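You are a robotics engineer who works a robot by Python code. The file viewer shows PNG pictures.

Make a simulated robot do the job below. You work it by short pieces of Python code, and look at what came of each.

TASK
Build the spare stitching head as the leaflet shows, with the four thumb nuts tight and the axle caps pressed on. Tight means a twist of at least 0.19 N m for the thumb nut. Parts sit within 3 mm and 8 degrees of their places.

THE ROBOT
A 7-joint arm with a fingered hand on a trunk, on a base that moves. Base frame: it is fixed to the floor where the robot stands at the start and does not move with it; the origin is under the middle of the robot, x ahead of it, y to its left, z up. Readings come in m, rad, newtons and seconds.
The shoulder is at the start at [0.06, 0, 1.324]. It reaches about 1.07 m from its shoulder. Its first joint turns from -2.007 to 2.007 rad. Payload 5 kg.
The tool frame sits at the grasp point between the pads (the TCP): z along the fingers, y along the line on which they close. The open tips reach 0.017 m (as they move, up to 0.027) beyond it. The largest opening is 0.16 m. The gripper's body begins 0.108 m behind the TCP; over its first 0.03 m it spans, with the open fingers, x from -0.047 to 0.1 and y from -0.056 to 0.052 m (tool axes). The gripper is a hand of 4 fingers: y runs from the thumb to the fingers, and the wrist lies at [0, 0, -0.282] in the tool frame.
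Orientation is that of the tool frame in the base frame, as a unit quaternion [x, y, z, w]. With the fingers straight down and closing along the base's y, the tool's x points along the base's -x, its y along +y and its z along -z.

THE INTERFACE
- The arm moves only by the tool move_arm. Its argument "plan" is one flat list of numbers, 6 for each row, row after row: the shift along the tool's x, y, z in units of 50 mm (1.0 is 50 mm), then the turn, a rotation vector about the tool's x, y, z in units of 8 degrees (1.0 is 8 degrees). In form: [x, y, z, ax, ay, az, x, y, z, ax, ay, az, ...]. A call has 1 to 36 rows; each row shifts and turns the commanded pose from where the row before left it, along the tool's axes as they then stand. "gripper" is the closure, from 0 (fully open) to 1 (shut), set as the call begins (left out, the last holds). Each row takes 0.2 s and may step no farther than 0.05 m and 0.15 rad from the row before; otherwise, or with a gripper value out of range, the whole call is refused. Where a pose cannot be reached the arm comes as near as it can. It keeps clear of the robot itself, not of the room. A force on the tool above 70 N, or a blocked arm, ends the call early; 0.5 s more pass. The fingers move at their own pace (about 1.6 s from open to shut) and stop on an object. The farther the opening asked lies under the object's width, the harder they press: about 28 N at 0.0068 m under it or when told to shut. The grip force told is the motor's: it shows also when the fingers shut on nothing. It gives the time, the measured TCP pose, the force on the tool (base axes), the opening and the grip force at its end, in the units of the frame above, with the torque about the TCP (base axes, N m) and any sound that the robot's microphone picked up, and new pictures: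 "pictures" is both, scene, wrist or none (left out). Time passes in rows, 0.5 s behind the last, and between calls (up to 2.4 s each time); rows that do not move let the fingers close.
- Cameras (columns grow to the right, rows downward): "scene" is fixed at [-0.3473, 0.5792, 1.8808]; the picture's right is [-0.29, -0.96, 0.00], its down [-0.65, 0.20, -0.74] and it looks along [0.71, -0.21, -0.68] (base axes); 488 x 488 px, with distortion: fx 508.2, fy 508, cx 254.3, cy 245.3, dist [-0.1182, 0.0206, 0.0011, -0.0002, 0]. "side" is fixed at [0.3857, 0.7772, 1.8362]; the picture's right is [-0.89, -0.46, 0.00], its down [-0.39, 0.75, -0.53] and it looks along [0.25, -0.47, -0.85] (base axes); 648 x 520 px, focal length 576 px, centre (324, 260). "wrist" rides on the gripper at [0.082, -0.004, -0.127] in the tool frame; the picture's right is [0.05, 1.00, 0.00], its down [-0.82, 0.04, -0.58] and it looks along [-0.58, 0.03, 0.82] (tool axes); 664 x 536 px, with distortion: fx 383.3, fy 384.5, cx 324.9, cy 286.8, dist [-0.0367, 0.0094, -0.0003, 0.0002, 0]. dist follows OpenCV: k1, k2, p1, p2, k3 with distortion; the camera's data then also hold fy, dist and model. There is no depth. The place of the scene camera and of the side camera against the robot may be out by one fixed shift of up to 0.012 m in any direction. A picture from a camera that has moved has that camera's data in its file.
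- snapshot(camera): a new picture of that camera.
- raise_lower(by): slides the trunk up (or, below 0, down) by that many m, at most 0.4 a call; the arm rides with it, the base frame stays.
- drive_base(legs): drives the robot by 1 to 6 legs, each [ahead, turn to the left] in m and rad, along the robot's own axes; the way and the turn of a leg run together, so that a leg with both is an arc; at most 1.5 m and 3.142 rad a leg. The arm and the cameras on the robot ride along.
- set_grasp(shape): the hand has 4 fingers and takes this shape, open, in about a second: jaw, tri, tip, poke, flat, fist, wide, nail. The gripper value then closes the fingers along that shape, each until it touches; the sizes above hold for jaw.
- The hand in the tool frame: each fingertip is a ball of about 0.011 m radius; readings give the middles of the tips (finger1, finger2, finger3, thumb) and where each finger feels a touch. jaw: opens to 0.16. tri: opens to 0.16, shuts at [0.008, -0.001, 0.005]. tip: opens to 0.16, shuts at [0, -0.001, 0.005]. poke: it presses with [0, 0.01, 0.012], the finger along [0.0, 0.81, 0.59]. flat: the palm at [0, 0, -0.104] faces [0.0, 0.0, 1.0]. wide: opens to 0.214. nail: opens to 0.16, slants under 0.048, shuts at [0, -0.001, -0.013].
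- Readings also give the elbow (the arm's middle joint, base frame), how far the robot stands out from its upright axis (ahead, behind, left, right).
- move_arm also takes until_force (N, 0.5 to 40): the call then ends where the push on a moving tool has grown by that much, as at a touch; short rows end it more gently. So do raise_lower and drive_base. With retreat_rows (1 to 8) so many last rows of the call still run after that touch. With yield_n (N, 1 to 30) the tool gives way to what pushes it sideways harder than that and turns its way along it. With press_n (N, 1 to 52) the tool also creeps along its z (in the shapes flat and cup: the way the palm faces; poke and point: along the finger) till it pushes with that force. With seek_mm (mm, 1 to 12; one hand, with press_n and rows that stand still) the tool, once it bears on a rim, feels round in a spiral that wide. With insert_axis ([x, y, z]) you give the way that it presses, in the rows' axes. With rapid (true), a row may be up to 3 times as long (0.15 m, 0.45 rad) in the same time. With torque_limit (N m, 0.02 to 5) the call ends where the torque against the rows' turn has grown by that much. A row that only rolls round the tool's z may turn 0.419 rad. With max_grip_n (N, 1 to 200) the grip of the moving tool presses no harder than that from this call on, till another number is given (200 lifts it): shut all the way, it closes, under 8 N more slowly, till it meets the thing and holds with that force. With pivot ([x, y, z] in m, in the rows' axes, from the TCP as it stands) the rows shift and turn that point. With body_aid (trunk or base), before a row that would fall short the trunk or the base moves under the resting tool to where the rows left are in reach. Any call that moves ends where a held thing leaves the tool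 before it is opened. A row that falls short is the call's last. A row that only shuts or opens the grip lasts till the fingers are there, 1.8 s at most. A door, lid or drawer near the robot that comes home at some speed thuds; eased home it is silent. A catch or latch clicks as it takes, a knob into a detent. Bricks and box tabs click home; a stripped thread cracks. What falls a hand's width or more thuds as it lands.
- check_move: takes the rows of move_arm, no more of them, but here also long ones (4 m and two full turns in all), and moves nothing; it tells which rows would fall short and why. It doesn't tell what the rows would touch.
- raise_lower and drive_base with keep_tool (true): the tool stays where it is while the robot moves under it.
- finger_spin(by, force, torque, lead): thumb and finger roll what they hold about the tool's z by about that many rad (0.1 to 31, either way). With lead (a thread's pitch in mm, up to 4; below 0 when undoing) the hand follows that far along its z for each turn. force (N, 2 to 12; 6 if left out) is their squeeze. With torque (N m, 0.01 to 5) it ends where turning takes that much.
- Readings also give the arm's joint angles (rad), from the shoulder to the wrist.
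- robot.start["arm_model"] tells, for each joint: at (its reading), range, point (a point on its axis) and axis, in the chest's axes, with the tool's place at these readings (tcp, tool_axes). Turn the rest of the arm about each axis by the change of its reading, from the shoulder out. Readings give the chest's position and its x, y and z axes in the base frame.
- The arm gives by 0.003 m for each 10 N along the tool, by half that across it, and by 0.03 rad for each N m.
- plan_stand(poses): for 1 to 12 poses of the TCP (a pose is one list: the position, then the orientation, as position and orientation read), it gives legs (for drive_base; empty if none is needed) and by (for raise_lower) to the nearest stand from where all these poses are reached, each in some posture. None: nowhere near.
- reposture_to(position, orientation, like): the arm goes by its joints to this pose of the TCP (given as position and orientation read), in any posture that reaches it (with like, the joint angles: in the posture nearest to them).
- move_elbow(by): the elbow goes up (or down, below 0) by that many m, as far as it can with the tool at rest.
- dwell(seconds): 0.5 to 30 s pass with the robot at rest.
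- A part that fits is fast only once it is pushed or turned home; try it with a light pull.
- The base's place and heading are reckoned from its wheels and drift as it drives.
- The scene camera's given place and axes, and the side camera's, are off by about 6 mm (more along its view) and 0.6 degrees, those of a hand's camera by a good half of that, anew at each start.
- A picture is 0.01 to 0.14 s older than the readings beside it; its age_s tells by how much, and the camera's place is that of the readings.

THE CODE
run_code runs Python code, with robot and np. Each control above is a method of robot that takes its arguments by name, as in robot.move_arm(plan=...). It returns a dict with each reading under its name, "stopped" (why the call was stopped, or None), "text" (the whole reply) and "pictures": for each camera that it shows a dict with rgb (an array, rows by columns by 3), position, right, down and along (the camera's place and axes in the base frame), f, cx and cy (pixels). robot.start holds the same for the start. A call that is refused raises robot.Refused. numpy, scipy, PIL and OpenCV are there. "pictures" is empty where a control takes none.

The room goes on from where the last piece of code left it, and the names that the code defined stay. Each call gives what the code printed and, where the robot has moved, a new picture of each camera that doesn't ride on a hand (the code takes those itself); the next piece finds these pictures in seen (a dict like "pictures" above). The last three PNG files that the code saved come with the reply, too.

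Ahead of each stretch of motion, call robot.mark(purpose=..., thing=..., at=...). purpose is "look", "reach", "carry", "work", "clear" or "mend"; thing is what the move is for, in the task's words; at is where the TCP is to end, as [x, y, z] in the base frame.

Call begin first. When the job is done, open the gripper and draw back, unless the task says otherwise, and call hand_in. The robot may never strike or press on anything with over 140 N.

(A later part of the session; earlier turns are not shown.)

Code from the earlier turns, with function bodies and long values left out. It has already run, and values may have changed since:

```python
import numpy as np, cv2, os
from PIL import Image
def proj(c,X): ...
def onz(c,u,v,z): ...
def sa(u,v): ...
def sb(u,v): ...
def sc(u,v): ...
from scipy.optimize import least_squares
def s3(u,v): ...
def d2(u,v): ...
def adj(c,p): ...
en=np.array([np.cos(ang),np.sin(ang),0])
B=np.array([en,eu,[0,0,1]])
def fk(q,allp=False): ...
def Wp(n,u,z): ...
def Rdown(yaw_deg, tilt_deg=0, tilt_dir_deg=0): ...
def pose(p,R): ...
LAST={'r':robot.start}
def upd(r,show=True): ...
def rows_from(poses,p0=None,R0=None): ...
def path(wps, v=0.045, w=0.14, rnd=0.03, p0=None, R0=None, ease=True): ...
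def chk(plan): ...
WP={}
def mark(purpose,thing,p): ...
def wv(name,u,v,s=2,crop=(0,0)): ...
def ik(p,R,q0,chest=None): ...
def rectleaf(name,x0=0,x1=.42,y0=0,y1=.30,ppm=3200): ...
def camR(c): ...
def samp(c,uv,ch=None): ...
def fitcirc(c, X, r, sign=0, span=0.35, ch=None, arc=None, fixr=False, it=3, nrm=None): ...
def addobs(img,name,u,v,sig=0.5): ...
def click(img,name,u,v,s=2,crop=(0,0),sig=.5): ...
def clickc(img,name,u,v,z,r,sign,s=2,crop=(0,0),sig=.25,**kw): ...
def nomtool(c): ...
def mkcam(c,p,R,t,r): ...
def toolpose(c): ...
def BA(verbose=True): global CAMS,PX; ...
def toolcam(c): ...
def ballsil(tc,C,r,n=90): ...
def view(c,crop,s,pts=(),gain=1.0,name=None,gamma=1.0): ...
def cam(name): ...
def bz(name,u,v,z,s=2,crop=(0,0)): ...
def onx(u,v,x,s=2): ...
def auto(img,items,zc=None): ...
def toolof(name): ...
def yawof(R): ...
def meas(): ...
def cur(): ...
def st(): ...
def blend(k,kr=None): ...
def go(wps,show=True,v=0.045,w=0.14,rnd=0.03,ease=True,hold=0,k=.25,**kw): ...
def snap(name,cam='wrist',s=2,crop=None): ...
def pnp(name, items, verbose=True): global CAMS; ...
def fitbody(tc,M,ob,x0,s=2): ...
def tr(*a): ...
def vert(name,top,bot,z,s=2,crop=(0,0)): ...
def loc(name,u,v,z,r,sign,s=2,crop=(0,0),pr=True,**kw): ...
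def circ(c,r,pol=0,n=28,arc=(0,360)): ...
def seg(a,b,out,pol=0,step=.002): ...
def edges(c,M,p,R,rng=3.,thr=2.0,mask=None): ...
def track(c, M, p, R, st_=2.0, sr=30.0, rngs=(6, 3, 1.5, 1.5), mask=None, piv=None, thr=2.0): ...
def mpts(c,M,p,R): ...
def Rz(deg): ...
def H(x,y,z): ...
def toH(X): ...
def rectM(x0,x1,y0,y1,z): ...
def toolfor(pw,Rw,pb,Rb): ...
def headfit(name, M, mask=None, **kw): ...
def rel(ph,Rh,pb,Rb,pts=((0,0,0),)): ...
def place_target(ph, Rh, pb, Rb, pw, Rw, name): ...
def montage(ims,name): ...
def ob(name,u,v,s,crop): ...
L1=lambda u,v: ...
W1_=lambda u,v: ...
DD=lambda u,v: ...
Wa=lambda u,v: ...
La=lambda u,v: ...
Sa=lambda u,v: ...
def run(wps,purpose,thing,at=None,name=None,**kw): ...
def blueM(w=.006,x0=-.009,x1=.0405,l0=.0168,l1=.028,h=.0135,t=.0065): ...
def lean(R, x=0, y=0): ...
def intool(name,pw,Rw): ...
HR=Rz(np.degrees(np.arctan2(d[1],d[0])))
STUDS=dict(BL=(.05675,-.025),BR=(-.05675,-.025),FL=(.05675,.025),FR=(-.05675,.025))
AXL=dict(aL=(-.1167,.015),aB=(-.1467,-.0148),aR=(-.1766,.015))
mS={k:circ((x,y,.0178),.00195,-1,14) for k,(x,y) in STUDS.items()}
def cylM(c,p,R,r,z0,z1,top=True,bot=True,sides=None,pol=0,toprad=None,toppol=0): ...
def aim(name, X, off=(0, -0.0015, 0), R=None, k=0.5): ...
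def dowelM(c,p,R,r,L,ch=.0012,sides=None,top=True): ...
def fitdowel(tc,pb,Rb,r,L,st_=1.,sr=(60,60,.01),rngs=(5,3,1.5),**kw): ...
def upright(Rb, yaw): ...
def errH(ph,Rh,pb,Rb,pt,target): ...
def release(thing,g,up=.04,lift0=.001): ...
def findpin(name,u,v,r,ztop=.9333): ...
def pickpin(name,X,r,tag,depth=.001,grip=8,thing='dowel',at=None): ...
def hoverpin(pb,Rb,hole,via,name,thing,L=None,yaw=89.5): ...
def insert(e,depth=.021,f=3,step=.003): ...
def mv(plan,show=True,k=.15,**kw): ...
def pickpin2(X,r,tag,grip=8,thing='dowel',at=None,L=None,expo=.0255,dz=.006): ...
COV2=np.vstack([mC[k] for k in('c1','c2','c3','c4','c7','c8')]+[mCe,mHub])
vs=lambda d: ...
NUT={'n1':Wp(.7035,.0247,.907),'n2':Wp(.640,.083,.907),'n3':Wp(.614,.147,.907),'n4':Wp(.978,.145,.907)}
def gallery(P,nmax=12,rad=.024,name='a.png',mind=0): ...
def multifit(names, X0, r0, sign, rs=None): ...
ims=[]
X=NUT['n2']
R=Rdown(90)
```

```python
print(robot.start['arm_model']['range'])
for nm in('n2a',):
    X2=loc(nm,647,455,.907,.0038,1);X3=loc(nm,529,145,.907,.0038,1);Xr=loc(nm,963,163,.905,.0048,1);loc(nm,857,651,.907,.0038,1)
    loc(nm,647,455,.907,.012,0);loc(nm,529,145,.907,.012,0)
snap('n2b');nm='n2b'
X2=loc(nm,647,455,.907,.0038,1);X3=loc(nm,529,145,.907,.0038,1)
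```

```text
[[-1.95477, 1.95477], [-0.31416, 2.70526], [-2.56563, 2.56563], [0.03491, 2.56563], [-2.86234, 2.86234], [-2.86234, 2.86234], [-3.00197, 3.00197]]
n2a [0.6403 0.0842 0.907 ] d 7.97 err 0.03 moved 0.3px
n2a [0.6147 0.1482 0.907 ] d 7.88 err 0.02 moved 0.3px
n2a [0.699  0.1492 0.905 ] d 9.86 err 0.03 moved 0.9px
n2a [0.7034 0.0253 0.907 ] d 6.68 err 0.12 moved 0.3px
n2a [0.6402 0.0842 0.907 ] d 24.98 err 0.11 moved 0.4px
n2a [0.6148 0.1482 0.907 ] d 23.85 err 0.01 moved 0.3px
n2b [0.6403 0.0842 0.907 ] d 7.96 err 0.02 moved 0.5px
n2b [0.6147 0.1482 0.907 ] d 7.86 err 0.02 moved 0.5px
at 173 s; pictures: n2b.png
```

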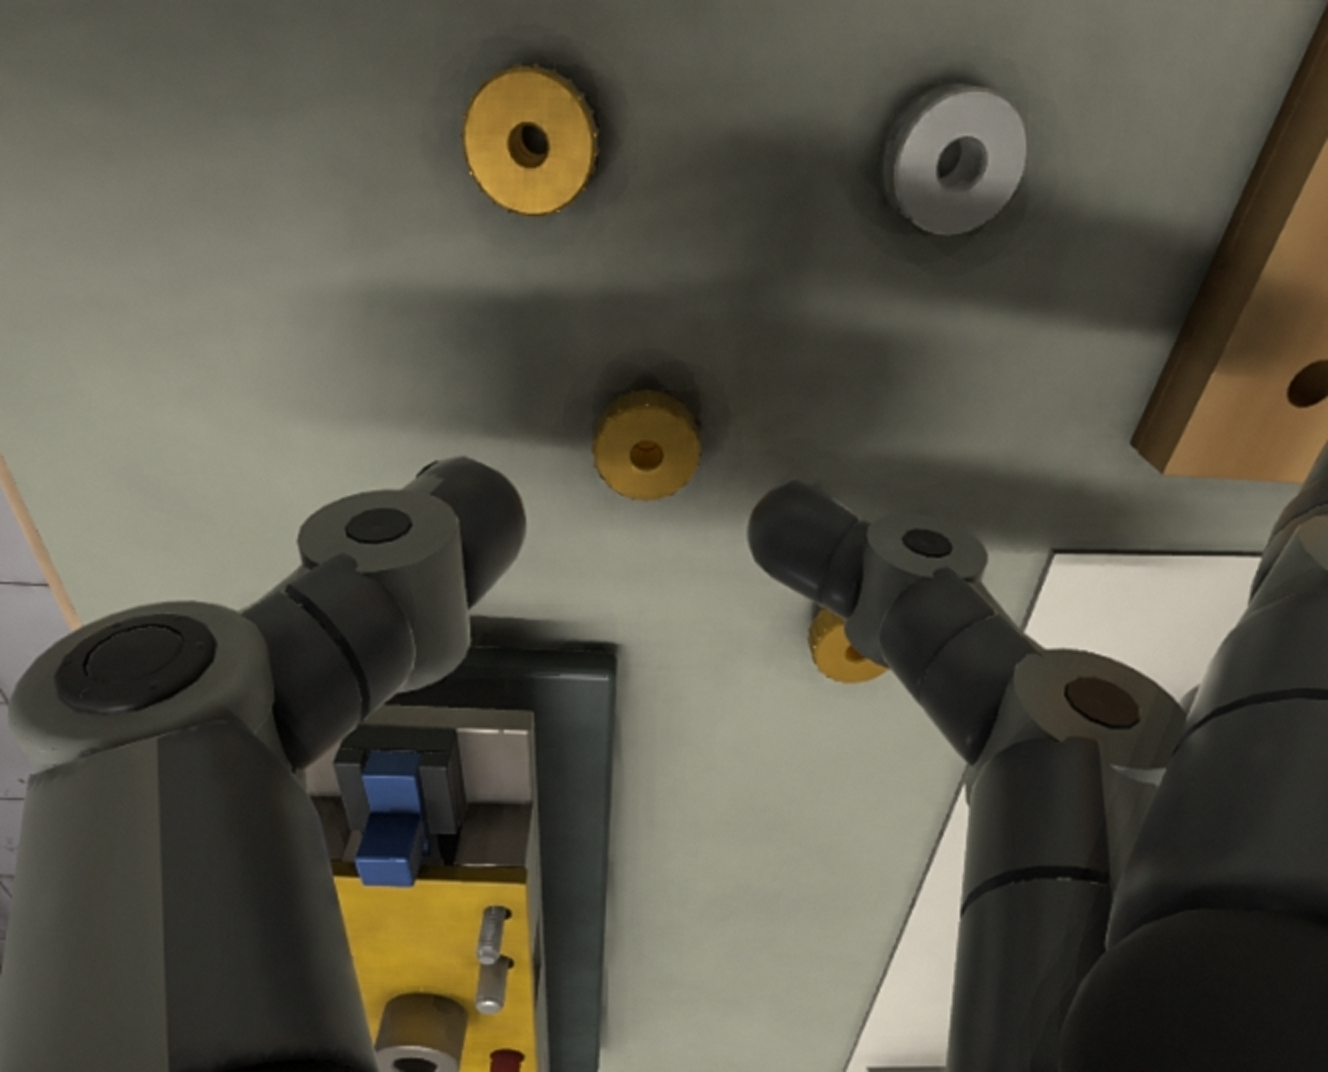

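```python
NUT['n2']=Wp(.6403,.0837,.907);NUT['n3']=Wp(.6147,.1477,.907);NUT['n1']=Wp(.7033,.0246,.907)
R=Rdown(90);g=NUT['n2']+[0,0,.0035]-R@[0,-.0018,0]
go([(g+[0,0,.009],R)],v=.012,k=.1,show=False)
mv(rows_from([(g+[0,0,z],R) for z in(.006,.0035,.0015,0)]),until_force=1.5,k=.2)
c=snap('n2c');tc=toolcam(c)
NM=np.vstack([circ((0,0,0),.0039,1,20),circ((0,0,0),.012,0,20,(120,240)),circ((0,0,0),.0118,0,16,(-50,50))])
pb,Rb=intool('n2c',NUT['n2'],B.T);pb,Rb,i=track(tc,NM[:20],pb,Rb,st_=np.array([1,1,.2]),sr=1.,rngs=(4,2,1.5));print(pb,i)
print(LAST['r']['fingertips'])
```

```text
t 175.6 nuz [0.6423 0.0824 0.9108] yaw 89.93 cmd-meas [-0.2  1.3 -0.3] 0.07 zax [-0.002   0.0035] F [0.7 1.  0.5] T [-0.02 -0.02 -0.02] gap 0.0391 grip 0.0 stopped: None
   tips [0.0, 0.0302, 0.0061] [0.0004, -0.0319, 0.0046] q [0.099, 0.785, -0.089, 2.147, 0.241, 0.255, -0.279] 
[ 0.0002 -0.0014  0.0037] {'n': 20, 'med': 0.22, 'd': array([-0.6, -0.2, -0. , -0. , -0. ,  0. ]), 'sd': array([0.22, 0.18, 0.2 , 1.  , 1.  , 1.  ])}
[[0.0293, 0.1225, -0.0131], [0.0, 0.0302, 0.0061], [-0.0302, 0.1242, -0.015], [0.0004, -0.0319, 0.0046]]
at 176 s; pictures: scene, side, n2c.png
```

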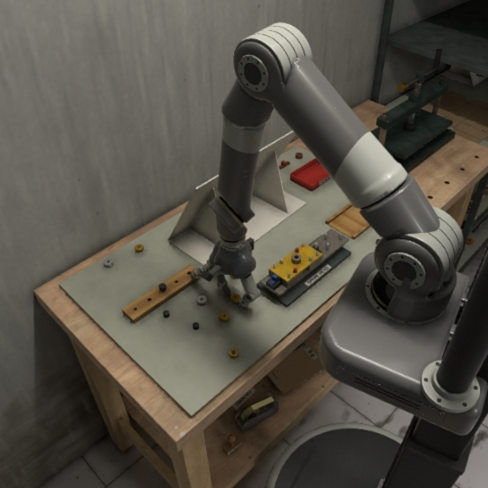

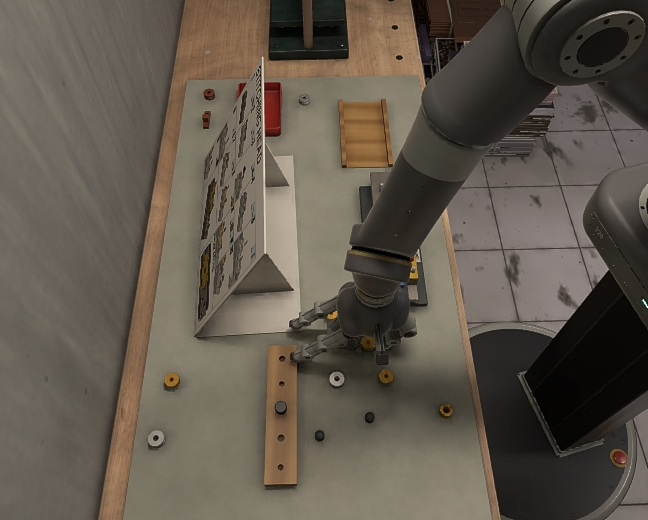

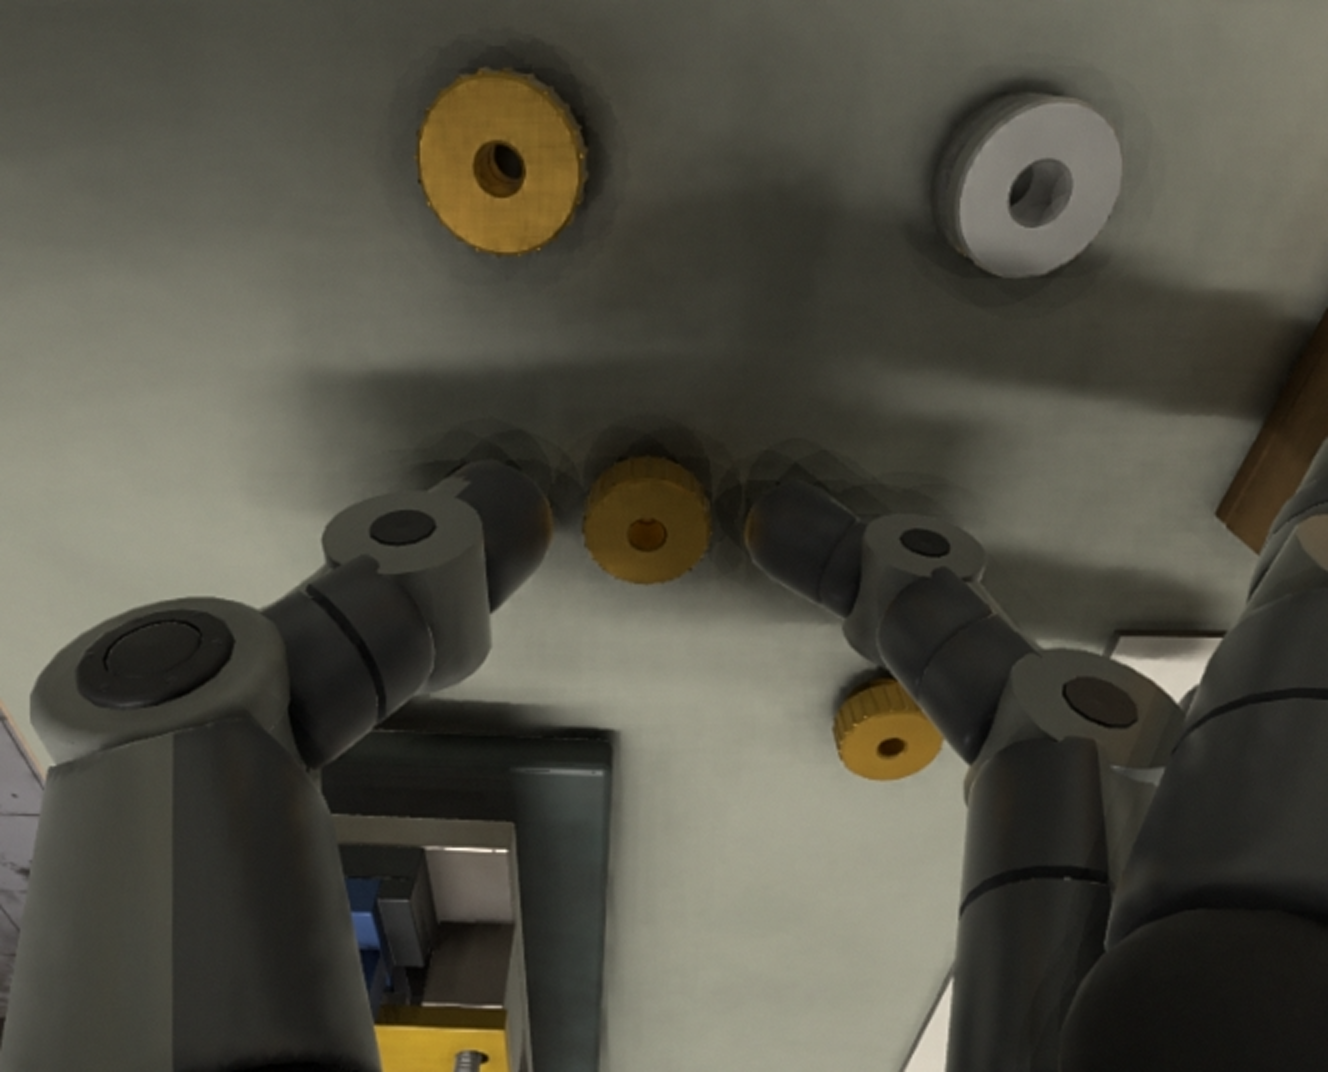

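```python
Xs=H(*STUDS['FL'],.03)
mark('carry','thumb nut',Xs)
mv([0]*6*2,gripper=1,max_grip_n=8,k=0)
print(LAST['r']['fingertips'])
p,R=cur();go([(p+[0,0,.010],R),(p+[0,0,.035],R)],v=.015,k=.1)
c=snap('n2d');tc=toolcam(c)
```

```text
t 177.5 nuz [0.6423 0.0825 0.9108] yaw 89.93 cmd-meas [-0.2  0.9 -0.2] 0.06 zax [-0.002   0.0035] F [ 0.   0.1 -0.9] T [-0.02  0.    0.  ] gap 0.0205 grip 8.0 stopped: None
   tips [-0.0001, 0.019, 0.0054] [0.0003, -0.0239, 0.0038] q [0.099, 0.785, -0.089, 2.147, 0.241, 0.255, -0.279] {'mean force': [-0.02, 0.06, 0.24], 'touch': [None, [0.0005, 0.01, 0.0059], None, [0.0007, -0.0143, 0.0038]]}
[[0.0299, 0.1037, 0.0012], [-0.0001, 0.019, 0.0054], [-0.03, 0.107, -0.0016], [0.0003, -0.0239, 0.0038]]
t 178.8 nuz [0.642  0.0835 0.9467] yaw 89.93 cmd-meas [ 0.1 -0.  -1.1] 0.06 zax [-0.0003  0.0045] F [ 0.1  0.4 -0.5] T [ 0.   -0.04  0.01] gap 0.0205 grip 7.9 stopped: None
   tips [-0.0001, 0.019, 0.0054] [0.0003, -0.0239, 0.0038] q [0.07, 0.696, -0.122, 2.175, 0.208, 0.332, -0.281] {'touch': [None, [0.0002, 0.0094, 0.0063], None, [-0.0004, -0.0142, 0.0037]]}
at 179 s; pictures: scene, side, n2d.png
```

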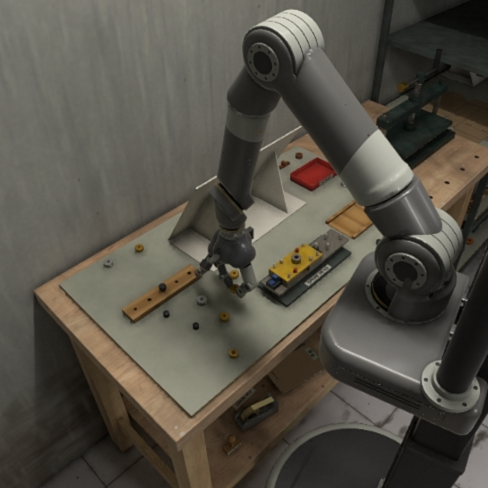

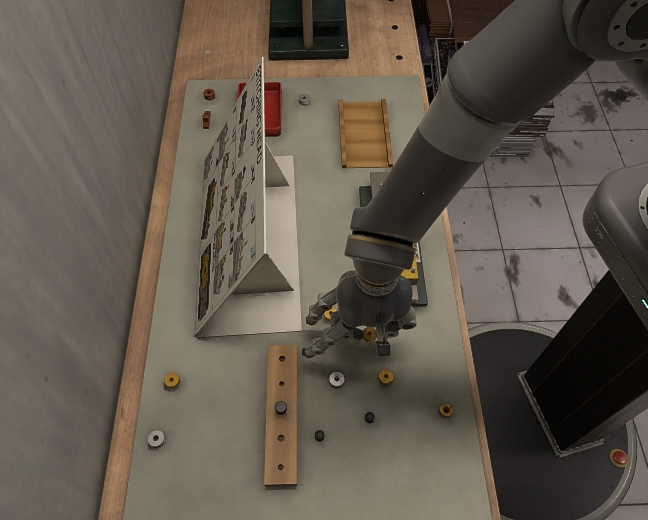

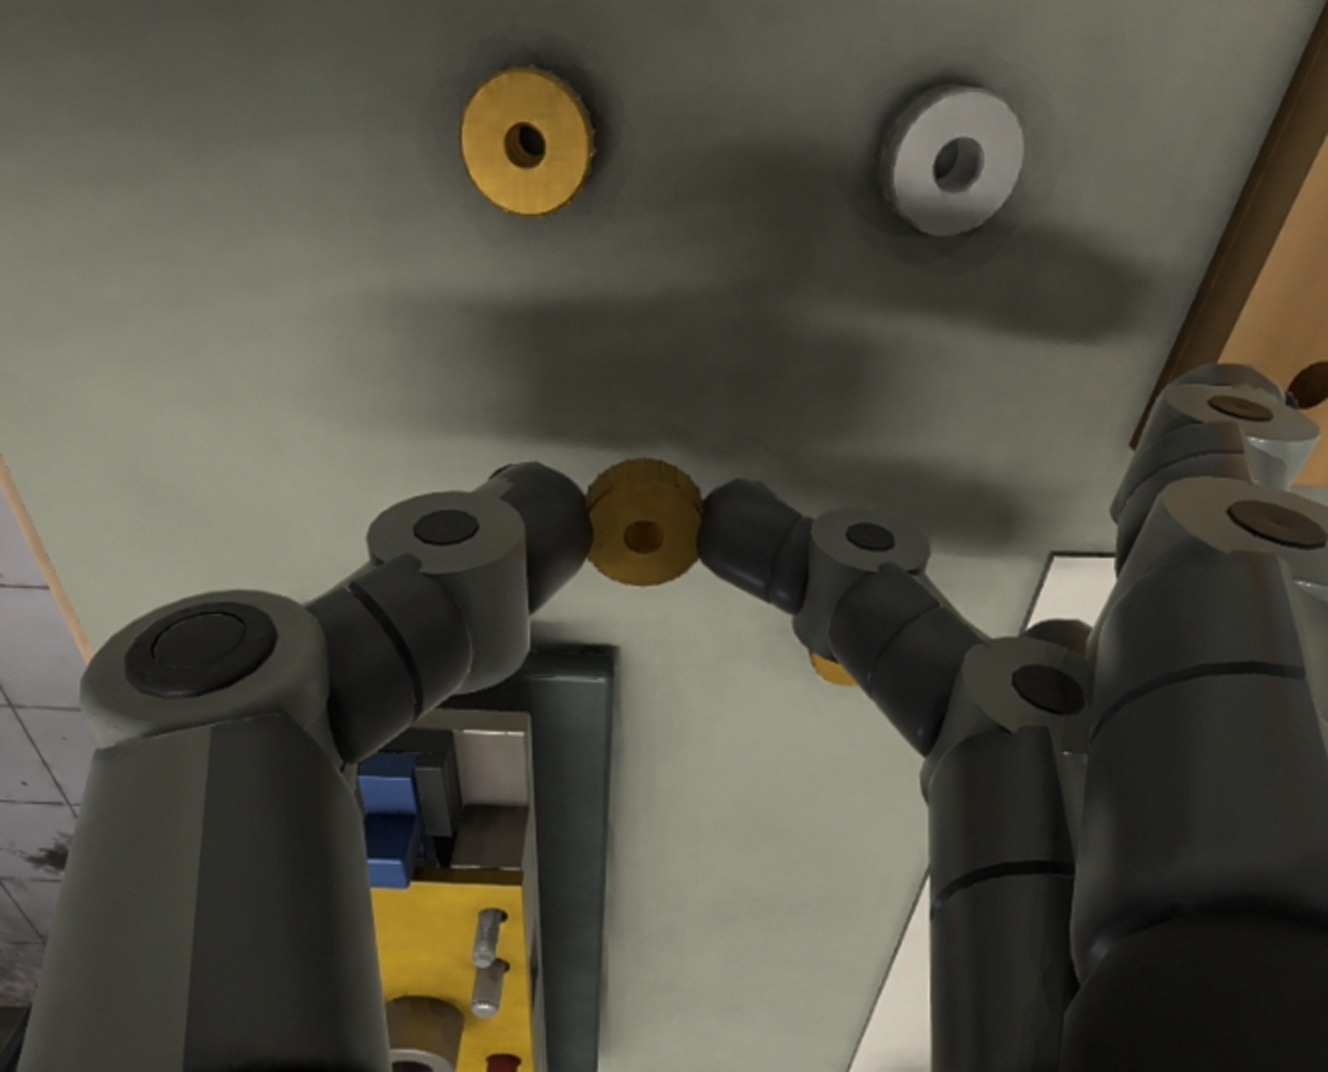

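```python
def nutM(r=.0119,h=.009,rh=.0039):
    return np.vstack([circ((0,0,0),rh,1,20),circ((0,0,0),r,0,22,(115,245)),circ((0,0,0),r-.0004,0,16,(-50,50)),circ((0,0,-h),r,0,18,(-50,50))])
RT=np.array([[1,0,0],[0,-1,0],[0,0,-1.]])
ims=[]
for nm in('n2c','n2d'):
    c=WP[nm];tc=toolcam(c);M=nutM()
    pb,Rb,i=track(tc,M,np.array([0,-.0018,.0037]),RT,st_=np.array([1,1,.4]),sr=np.array([60,60,.01]),rngs=(3,2,1.5));print(nm,pb,i)
    ims.append(view(c,(285,220,365,300),8,[(mpts(tc,M,pb,Rb),(255,0,0))],gain=1.6,gamma=.8))
Image.fromarray(np.hstack(ims)).save('a.png')
```

```text
n2c [ 0.0003 -0.0015  0.0036] {'n': 70, 'med': 0.26, 'd': array([  0.3,   0.3,  -0.1,   0.5, -30.5,  -0. ]), 'sd': array([ 0.27,  0.14,  0.38, 36.01, 21.98,  0.01])}
n2d [-0.0002 -0.002   0.0036] {'n': 72, 'med': 0.36, 'd': array([ -0.2,  -0.2,  -0.1,   2.8, -26.2,  -0. ]), 'sd': array([ 0.29,  0.15,  0.38, 37.95, 26.1 ,  0.01])}
at 179 s; pictures: a.png
```

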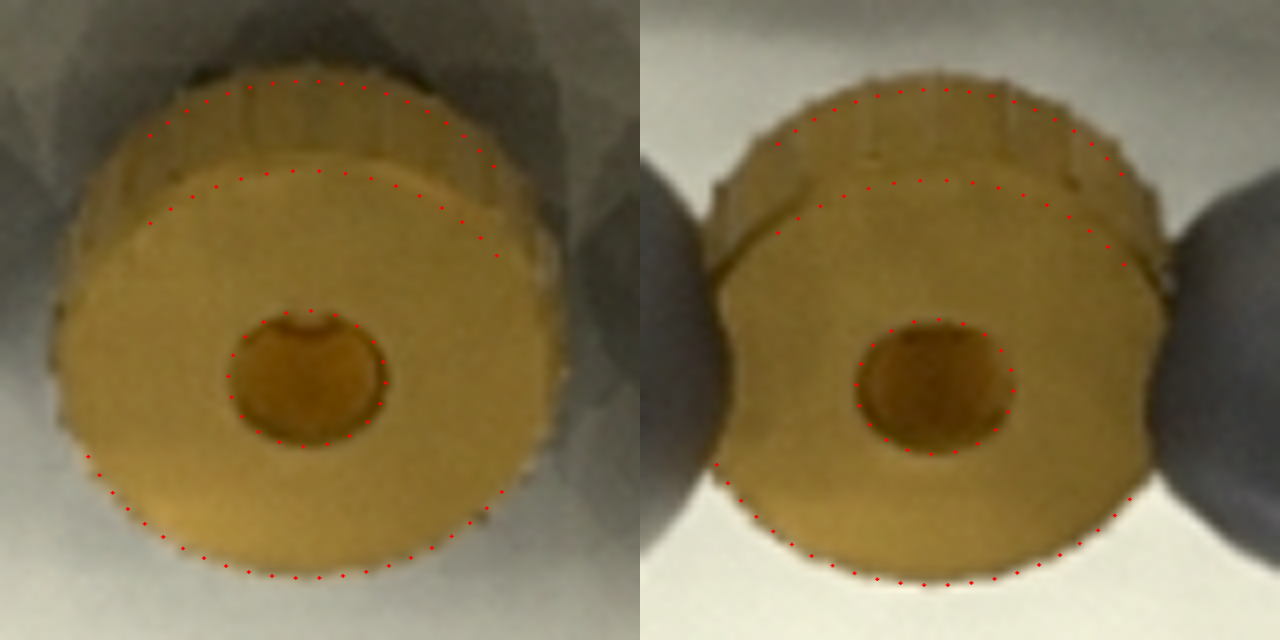

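```python
NM=np.vstack([circ((0,0,0),.0039,1,20),circ((0,0,-.0003),.0119,0,22,(115,245)),circ((0,0,-.0009),.0121,0,16,(-50,50)),circ((0,0,-.0095),.0122,0,18,(-50,50))])
def nutfit(nm,M=None,p0=(0,-.0018,.0037),show=True,R0=None,sr=50,stz=.3,rngs=(3,2,1.5)):
    c=WP[nm];tc=toolcam(c);M=NM if M is None else M
    pb,Rb,i=track(tc,M,np.array(p0),RT if R0 is None else R0,st_=np.array([1,1,stz]),sr=np.array([sr,sr,.01]),rngs=rngs);print(nm,np.round(pb*1000,2),i)
    m=proj(tc,pb+[0,0,.004])
    return pb,Rb,view(c,(m[0]-40,m[1]-40,m[0]+40,m[1]+40),8,[(mpts(tc,M,pb,Rb),(255,0,0))],gain=1.6,gamma=.8)
_,_,a=nutfit('n2c');pb,Rb,b=nutfit('n2d');Image.fromarray(np.hstack([a,b])).save('a.png')
R=Rdown(70);pn=np.array([pb[0],pb[1],.0037])
def over(k,ztop,R,pn): return H(*STUDS[k],ztop)-R@pn
g=over('FL',.0178+.015+.004,R,pn)
p,R0=cur()
run([(Wp(.625,.06,1.0),Rdown(84)),(g+[0,0,.022],R),(g+[0,0,.006],R)],'carry','thumb nut',at=g-[0,0,.006])
go([(g,R)],v=.004,ease=False,k=.1);snap('n2e');0
```

```text
n2c [ 0.19 -1.39  3.62] {'n': 76, 'med': 0.31, 'd': array([  0.2,   0.4,  -0.1,  -0.2, -34.5,  -0. ]), 'sd': array([ 0.2 ,  0.14,  0.29, 34.96, 19.06,  0.01])}
n2d [-0.34 -2.    3.6 ] {'n': 76, 'med': 0.32, 'd': array([ -0.3,  -0.2,  -0.1,  -2.7, -28.2,  -0. ]), 'sd': array([ 0.23,  0.16,  0.29, 36.88, 23.84,  0.01])}
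t 180.4 nuz [ 0.5575 -0.0264  0.9992] yaw 70.32 cmd-meas [-0.9 -0.1  0.7] -0.32 zax [0.0012 0.0026] F [-0.7 -0.5  0. ] T [ 0.02 -0.01  0.01] gap 0.0205 grip 8.2 stopped: None
   tips [-0.0001, 0.019, 0.0054] [0.0003, -0.0239, 0.0038] q [0.29, 0.473, -0.204, 2.421, 0.278, 0.314, -0.307] {'touch': [None, [-0.0003, 0.01, 0.006], None, [0.0004, -0.0132, 0.0048]]}
t 181.1 nuz [ 0.5563 -0.027   0.993 ] yaw 70.32 cmd-meas [0.3 0.5 0.9] -0.32 zax [0. 0.] F [0.7 0.5 0.3] T [-0.01 -0.02  0.03] gap 0.0205 grip 7.9 stopped: None
   tips [-0.0001, 0.019, 0.0054] [0.0003, -0.0239, 0.0038] q [0.302, 0.489, -0.192, 2.421, 0.29, 0.297, -0.311] {'touch': [None, [0.0002, 0.0095, 0.0056], None, [0.0002, -0.0144, 0.0039]]}
at 181 s; pictures: scene, side, a.png, n2e.png
```

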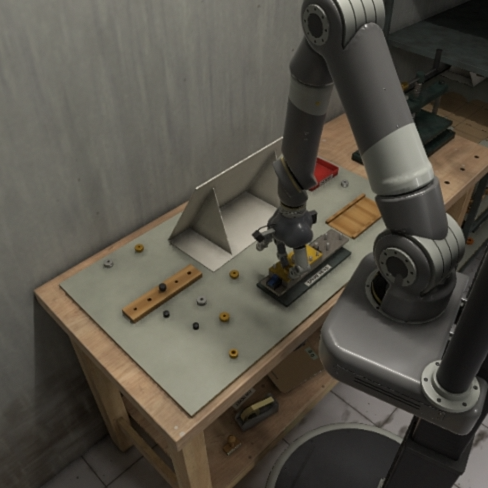

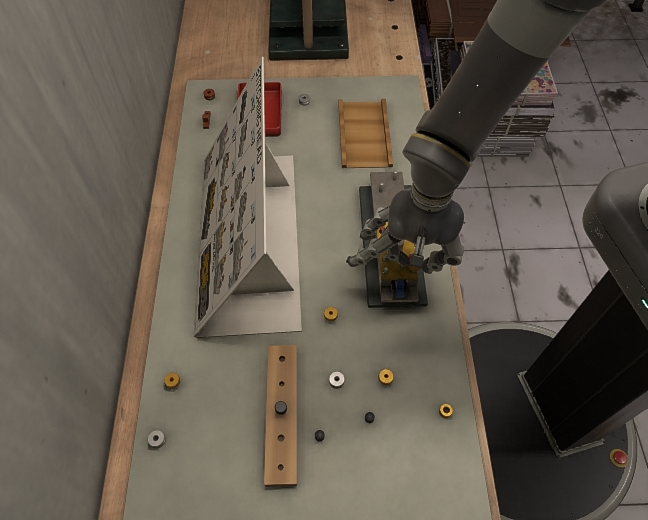

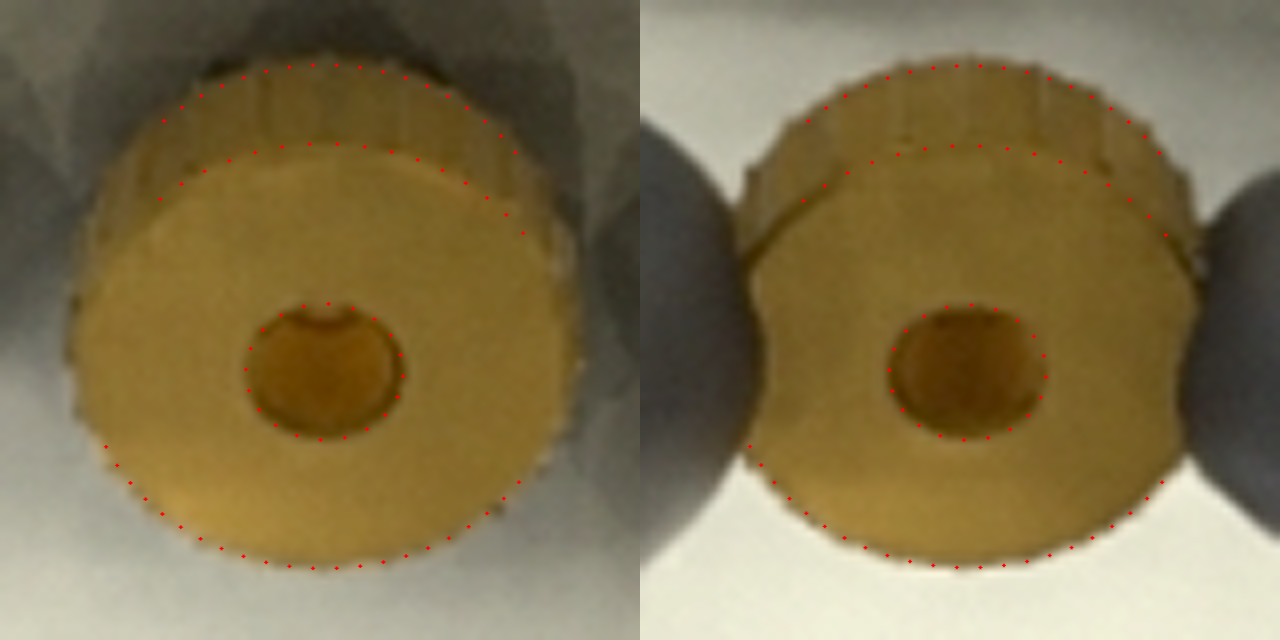

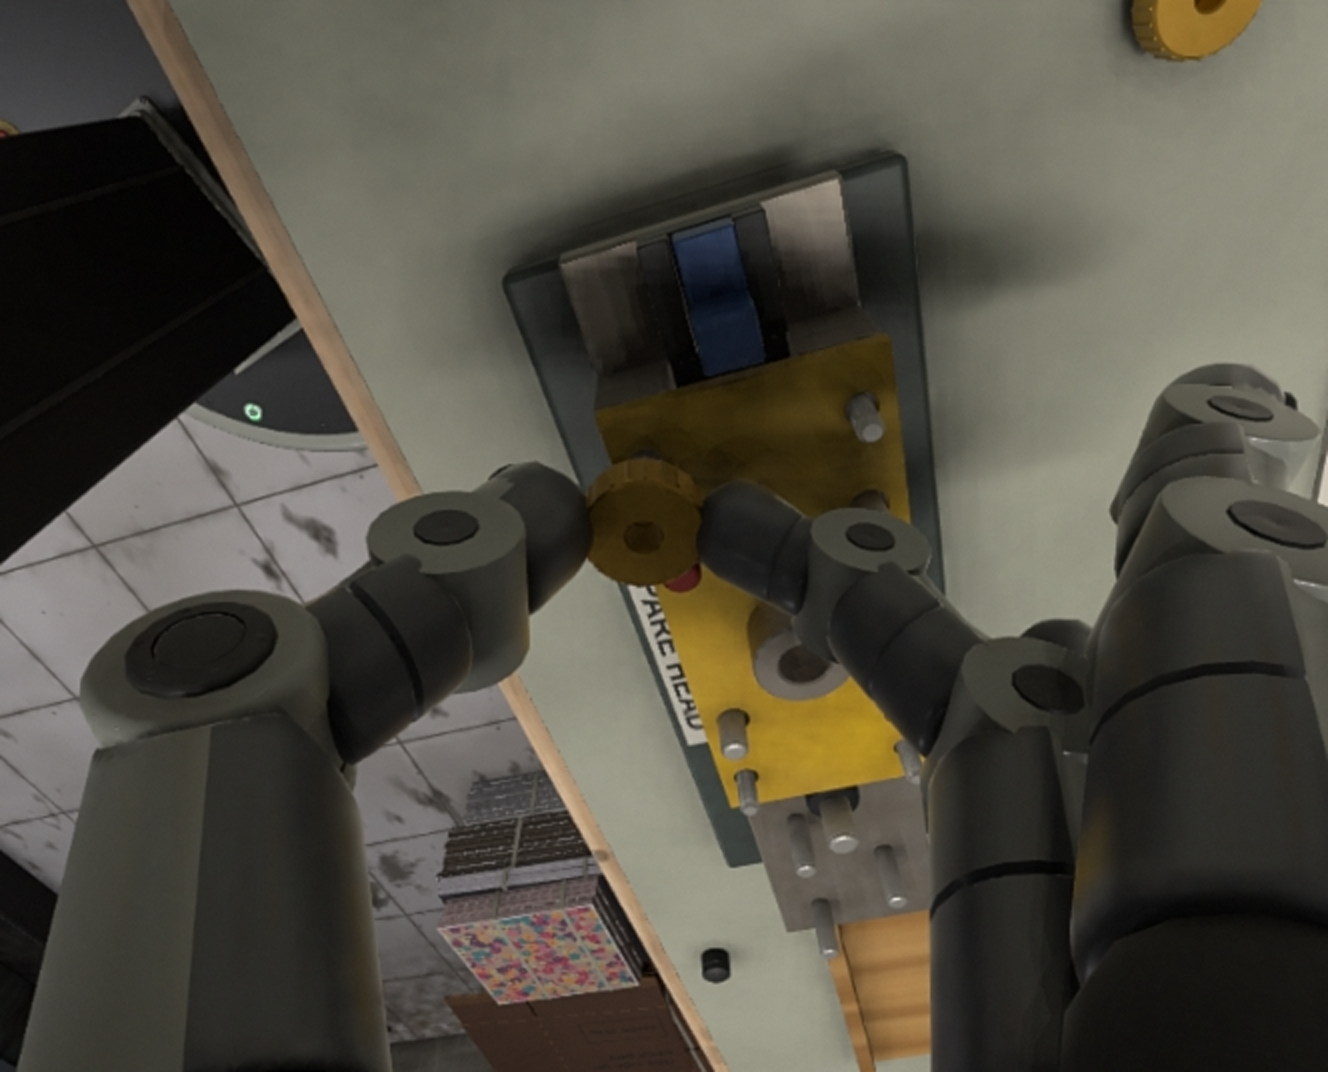

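```python
def polymask(polys,circs=()):
    m=np.zeros((536,664),np.uint8)
    for P in polys: cv2.fillPoly(m,[(np.array(P)/2).astype(np.int32)],1)
    for (u,v,r) in circs: cv2.circle(m,(int(u/2),int(v/2)),int(r/2),1,-1)
    return cv2.dilate(m,np.ones((7,7),np.uint8))>0
PLm=[(490,470),(530,455),(590,480),(595,545),(530,620),(530,680),(450,700),(360,770),(395,1072),(10,1072),(85,740),(75,670),(130,600),(200,585),(300,600),(360,560),(365,515),(430,485)]
PRm=[(695,510),(740,472),(790,495),(860,502),(935,535),(935,585),(985,635),(1030,615),(1085,615),(1110,520),(1160,385),(1210,358),(1328,400),(1328,1072),(925,1072),(915,770),(800,670),(785,615),(740,595),(695,555)]
MASKN=polymask([PLm,PRm],[(643,522,70)])
PL2=np.vstack([seg((.080,s*.0325,-.019),(.098,s*.0325,-.019),(0,s,0)) for s in(1,-1)]+[seg((-.194,s*.0325,-.019),(-.10,s*.0325,-.019),(0,s,0)) for s in(1,-1)]+[seg((-.195,-.031,-.019),(-.195,.031,-.019),(-1,0,0))]+[seg((.099,s*.017,-.019),(.099,s*.031,-.019),(1,0,0)) for s in(1,-1)])
AXM={k:circ((a[0],a[1],.0024),.003,0,14) for k,a in AXL.items()}
print(np.unique(COV2[:,:3].round(4)[:,0]).max(),np.abs(COV2[:,1]).max())
nm='n2e';c=WP[nm]
M=np.vstack([PL2,mS['BL'],mS['FR']])
tc,ph,Rh=headfit(nm,M,MASKN,rngs=(3,2,1.5))
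pb,Rb,b=nutfit(nm)
print('err',np.round(errH(ph,Rh,pb,RT,(0,0,-.015),(*STUDS['FL'],.0178))*1000,2))
pc,Rc,i=track(tc,COV2,ph+Rh@[0,0,.0045],Rh,st_=np.array([.5,.5,.5]),sr=np.array([1,1,8.]),mask=MASKN,rngs=(2,1.5));print(i);rel(ph,Rh,pc,Rc)
view(c,(250,70,480,480),3,[(mpts(tc,M,ph,Rh),(255,0,0)),(mpts(tc,vs(AXM),ph,Rh),(0,255,255)),(mpts(tc,COV2,pc,Rc),(0,0,255)),(mpts(tc,circ((*STUDS['FL'],.0045),.0037),ph,Rh),(0,255,0))],gamma=.75,name='a.png');0
```

```text
0.0703 0.0327
head {'n': 132, 'med': 0.14, 'd': array([ 0.3, -0.6,  0.1,  0.9,  2.2, -3.3]), 'sd': array([0.17, 0.15, 0.37, 1.78, 1.34, 0.82])} tool [ 0.5569 -0.0269  0.9927] yaw 70.28 cmd-true [-0.4  0.3  1.1] -0.25
n2e [-0.34 -2.09  3.61] {'n': 76, 'med': 0.43, 'd': array([ -0.3,  -0.3,  -0.1,   1.5, -18.6,  -0. ]), 'sd': array([ 0.22,  0.16,  0.29, 36.01, 24.81,  0.01])}
err [ 0.31  0.28 -2.94]
{'n': 162, 'med': 0.26, 'd': array([ 0.1,  0.6, -0.8, -0.1, -0.3,  5.4]), 'sd': array([0.2 , 0.11, 0.25, 0.99, 0.96, 1.67])}
in head: rot [ 0.    0.02 -0.31] [array([-0.12, -0.57,  5.32])]
at 181 s; pictures: a.png
```

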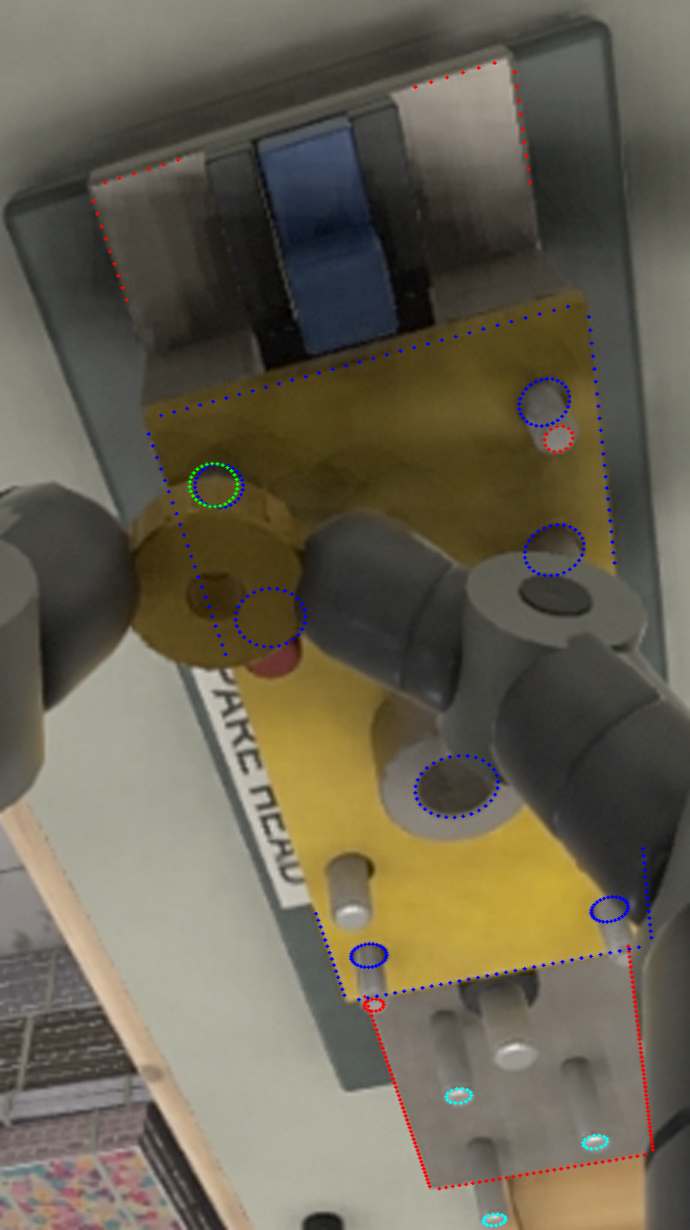

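```python
p,R=cur();p1=p+HR@[.0001,.0001,0]
mv(rows_from([(p1-[0,0,z],R) for z in(.002,.0035,.005,.0065,.008,.010,.012,.014,.016,.018)]),until_force=2,k=.3)
print(toH(meas()[0]),'nut top',toH(meas()[0])[2]-.0037);snap('n2f');_=nutfit('n2f')
```

```text
t 183.5 nuz [ 0.5572 -0.0261  0.9818] yaw 70.32 cmd-meas [-0.8 -0.4  0. ] -0.29 zax [0.0019 0.0007] F [-0.4 -0.8 -1.1] T [0.01 0.03 0.01] gap 0.0209 grip 7.7 stopped: stopped in row 9: the force on the tool changed by as much as was asked; the commanded pose now lies on the row's line, as far along as the tool got
   tips [0.0002, 0.018, 0.0051] [0.0003, -0.0239, 0.0038] q [0.328, 0.522, -0.164, 2.416, 0.314, 0.258, -0.316] {'touch': [None, [0.0001, 0.0093, 0.0062], None, [-0.0004, -0.0141, 0.0038]], 'stopped in row 9': "the force on the tool changed by as much as was asked; the commanded pose now lies on the row's line, as far along as the tool got"}
[0.0569 0.0224 0.0284] nut top 0.02472685606153161
n2f [-0.41 -2.13  3.6 ] {'n': 75, 'med': 0.58, 'd': array([ -0.4,  -0.3,  -0.1, -10.7, -23.2,   0. ]), 'sd': array([ 0.24,  0.16,  0.29, 40.93, 26.  ,  0.01])}
at 183 s; pictures: scene, side, n2f.png
```

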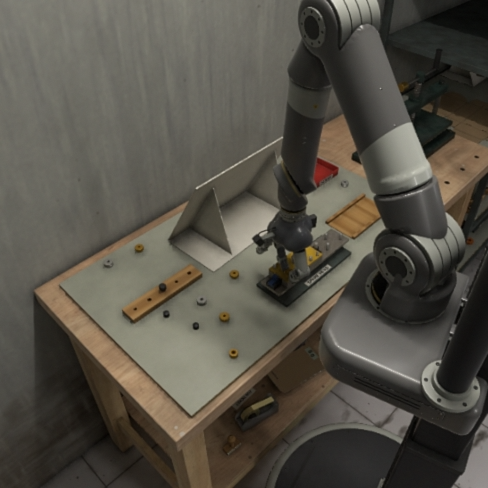

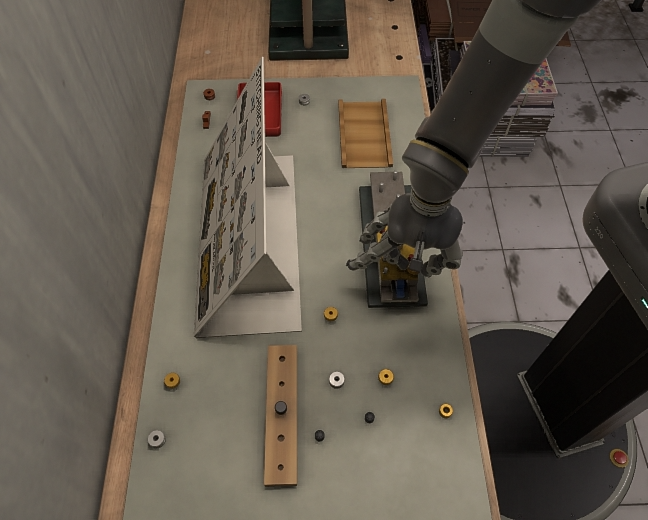

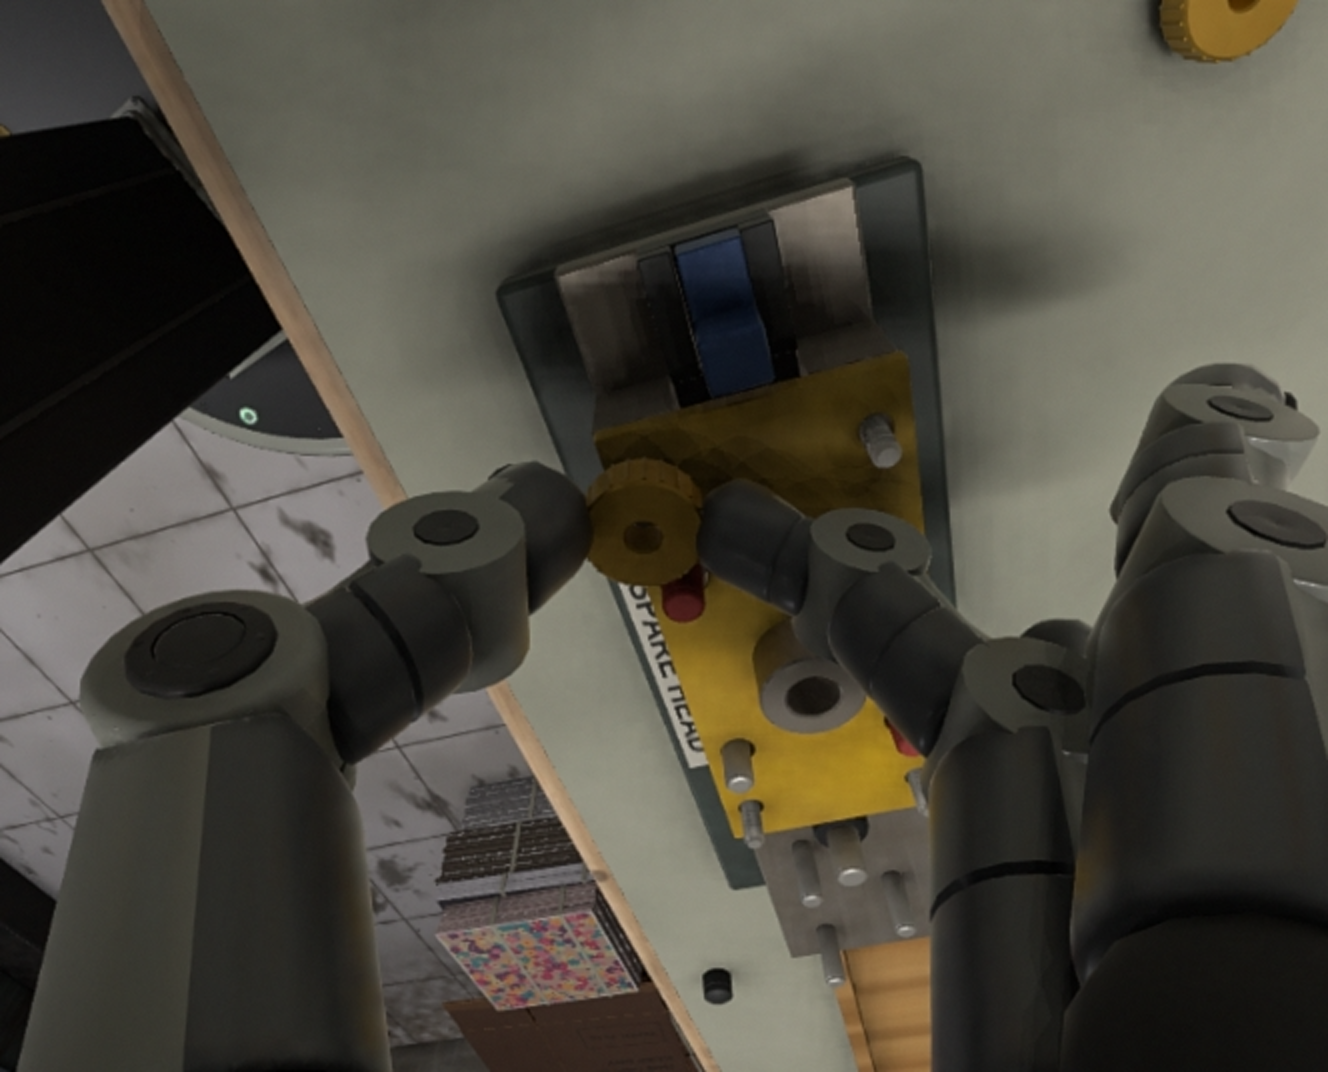

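```python
p,R=cur();mark('work','thumb nut',p-[0,0,.004])
mv([0,0,.02,0,0,0]+[0]*18,k=0)
print(LAST['r']['text'])
```

```text
t 184.3 nuz [ 0.5572 -0.0261  0.9816] yaw 70.32 cmd-meas [-0.7 -0.4 -0.8] -0.26 zax [0.0019 0.0007] F [-0.3 -0.9  0. ] T [ 0.    0.   -0.02] gap 0.0209 grip 8.3 stopped: None
   tips [0.0002, 0.018, 0.0051] [0.0003, -0.0239, 0.0038] q [0.328, 0.524, -0.162, 2.416, 0.314, 0.258, -0.316] {'mean force': [0.22, -0.92, -0.46], 'touch': [None, [0.0005, 0.0099, 0.0068], None, [-0.0005, -0.0147, 0.0042]]}
clock: 184.3
position: [0.4978, 0.2517, 0.9816]
orientation: [0.644, 0.765, 0.001, 0.0]
ft_force: [0.2, -0.9, 0.0]
mean force: [0.22, -0.92, -0.46]
ft_torque: [0.0, 0.0, -0.02]
finger_gap: 0.0209
gripper_force: 8.3
shape: tip
fingertips: [[0.0296, 0.1014, 0.0027], [0.0002, 0.018, 0.0051], [-0.0298, 0.0954, 0.0032], [0.0003, -0.0239, 0.0038]]
touch: [-, [0.0005, 0.0099, 0.0068], -, [-0.0005, -0.0147, 0.0042]]
joint angles: [0.328, 0.524, -0.162, 2.416, 0.314, 0.258, -0.316]
elbow: [0.3749, 0.2463, 1.6378]
joints allow a turn about the tool's z of: [4.363, -4.014]
trunk travel left (down, up): [-0.932, 0.058]
robot x, y, heading: [0.1211, 0.1146, 0.758]
stands out: [0.486, 0.302, 0.345, 0.345]
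chest position: [0.1213, 0.1152, 1.322]
chest axes: [[0.7257, 0.688, 0.0], [-0.688, 0.7257, 0.0], [0.0, 0.0, 1.0]]
at 184 s; pictures: scene, side
```

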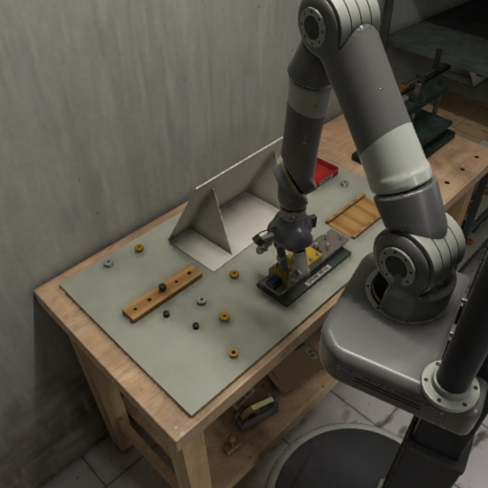

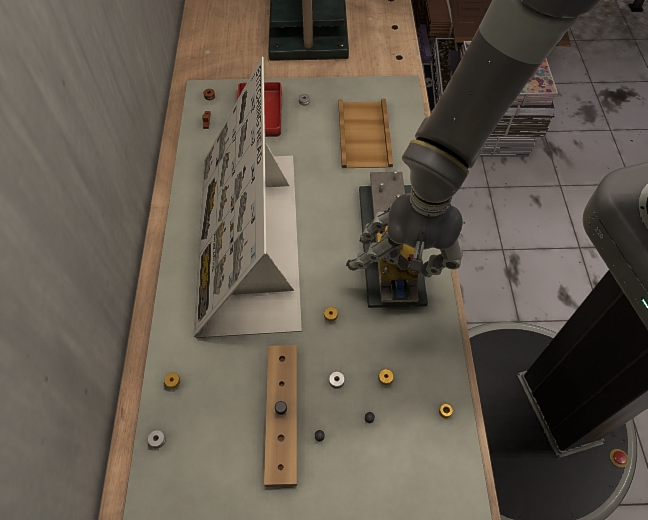

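```python
p,R=cur()
mv(rows_from([(p-[0,0,z],R) for z in(.001,.002,.003,.004,.005)])+[0]*12,until_force=3,k=0)
print(toH(meas()[0]),'nut top',toH(meas()[0])[2]-.0037);snap('n2g',s=0);pb,Rb,a=nutfit('n2g',stz=1);tc,ph,Rh=headfit('n2g',np.vstack([PL2,mS['BL'],mS['FR']]),MASKN,rngs=(3,2,1.5));rel(ph,Rh,pb,Rb);Image.fromarray(a).save('a.png')
```

```text
t 185.4 nuz [ 0.5574 -0.0265  0.9806] yaw 70.32 cmd-meas [-0.9  0.1  0. ] -0.26 zax [0.0019 0.0007] F [ 0.5 -0.7  0.6] T [-0.04  0.    0.03] gap 0.0211 grip 7.9 stopped: stopped in row 3: the force on the tool changed by as much as was asked; the commanded pose now lies on the row's line, as far along as the tool got
   tips [0.0002, 0.018, 0.0051] [0.0003, -0.0239, 0.0038] q [0.33, 0.524, -0.162, 2.416, 0.314, 0.257, -0.316] {'touch': [None, [-0.0004, 0.0099, 0.0058], None, [-0.0005, -0.014, 0.0042]], 'stopped in row 3': "the force on the tool changed by as much as was asked; the commanded pose now lies on the row's line, as far along as the tool got"}
[0.0564 0.0222 0.0272] nut top 0.023526856061531633
n2g [-0.22 -2.14  2.76] {'n': 76, 'med': 0.55, 'd': array([-0.2, -0.3, -0.9, -8.9, -8.4,  0. ]), 'sd': array([ 0.51,  0.15,  0.78, 36.86, 25.93,  0.01])}
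head {'n': 130, 'med': 0.17, 'd': array([ 0.8, -0.1, -0.2,  0.5,  1.4, -1.4]), 'sd': array([0.18, 0.14, 0.35, 1.81, 1.29, 0.81])} tool [ 0.5566 -0.027   0.9804] yaw 70.28 cmd-true [-0.   0.6  0.2] -0.20
in head: rot [ -0.51   0.57 -19.19] [array([56.41, 25.02, 24.27])]
at 185 s; pictures: scene, side, a.png
```

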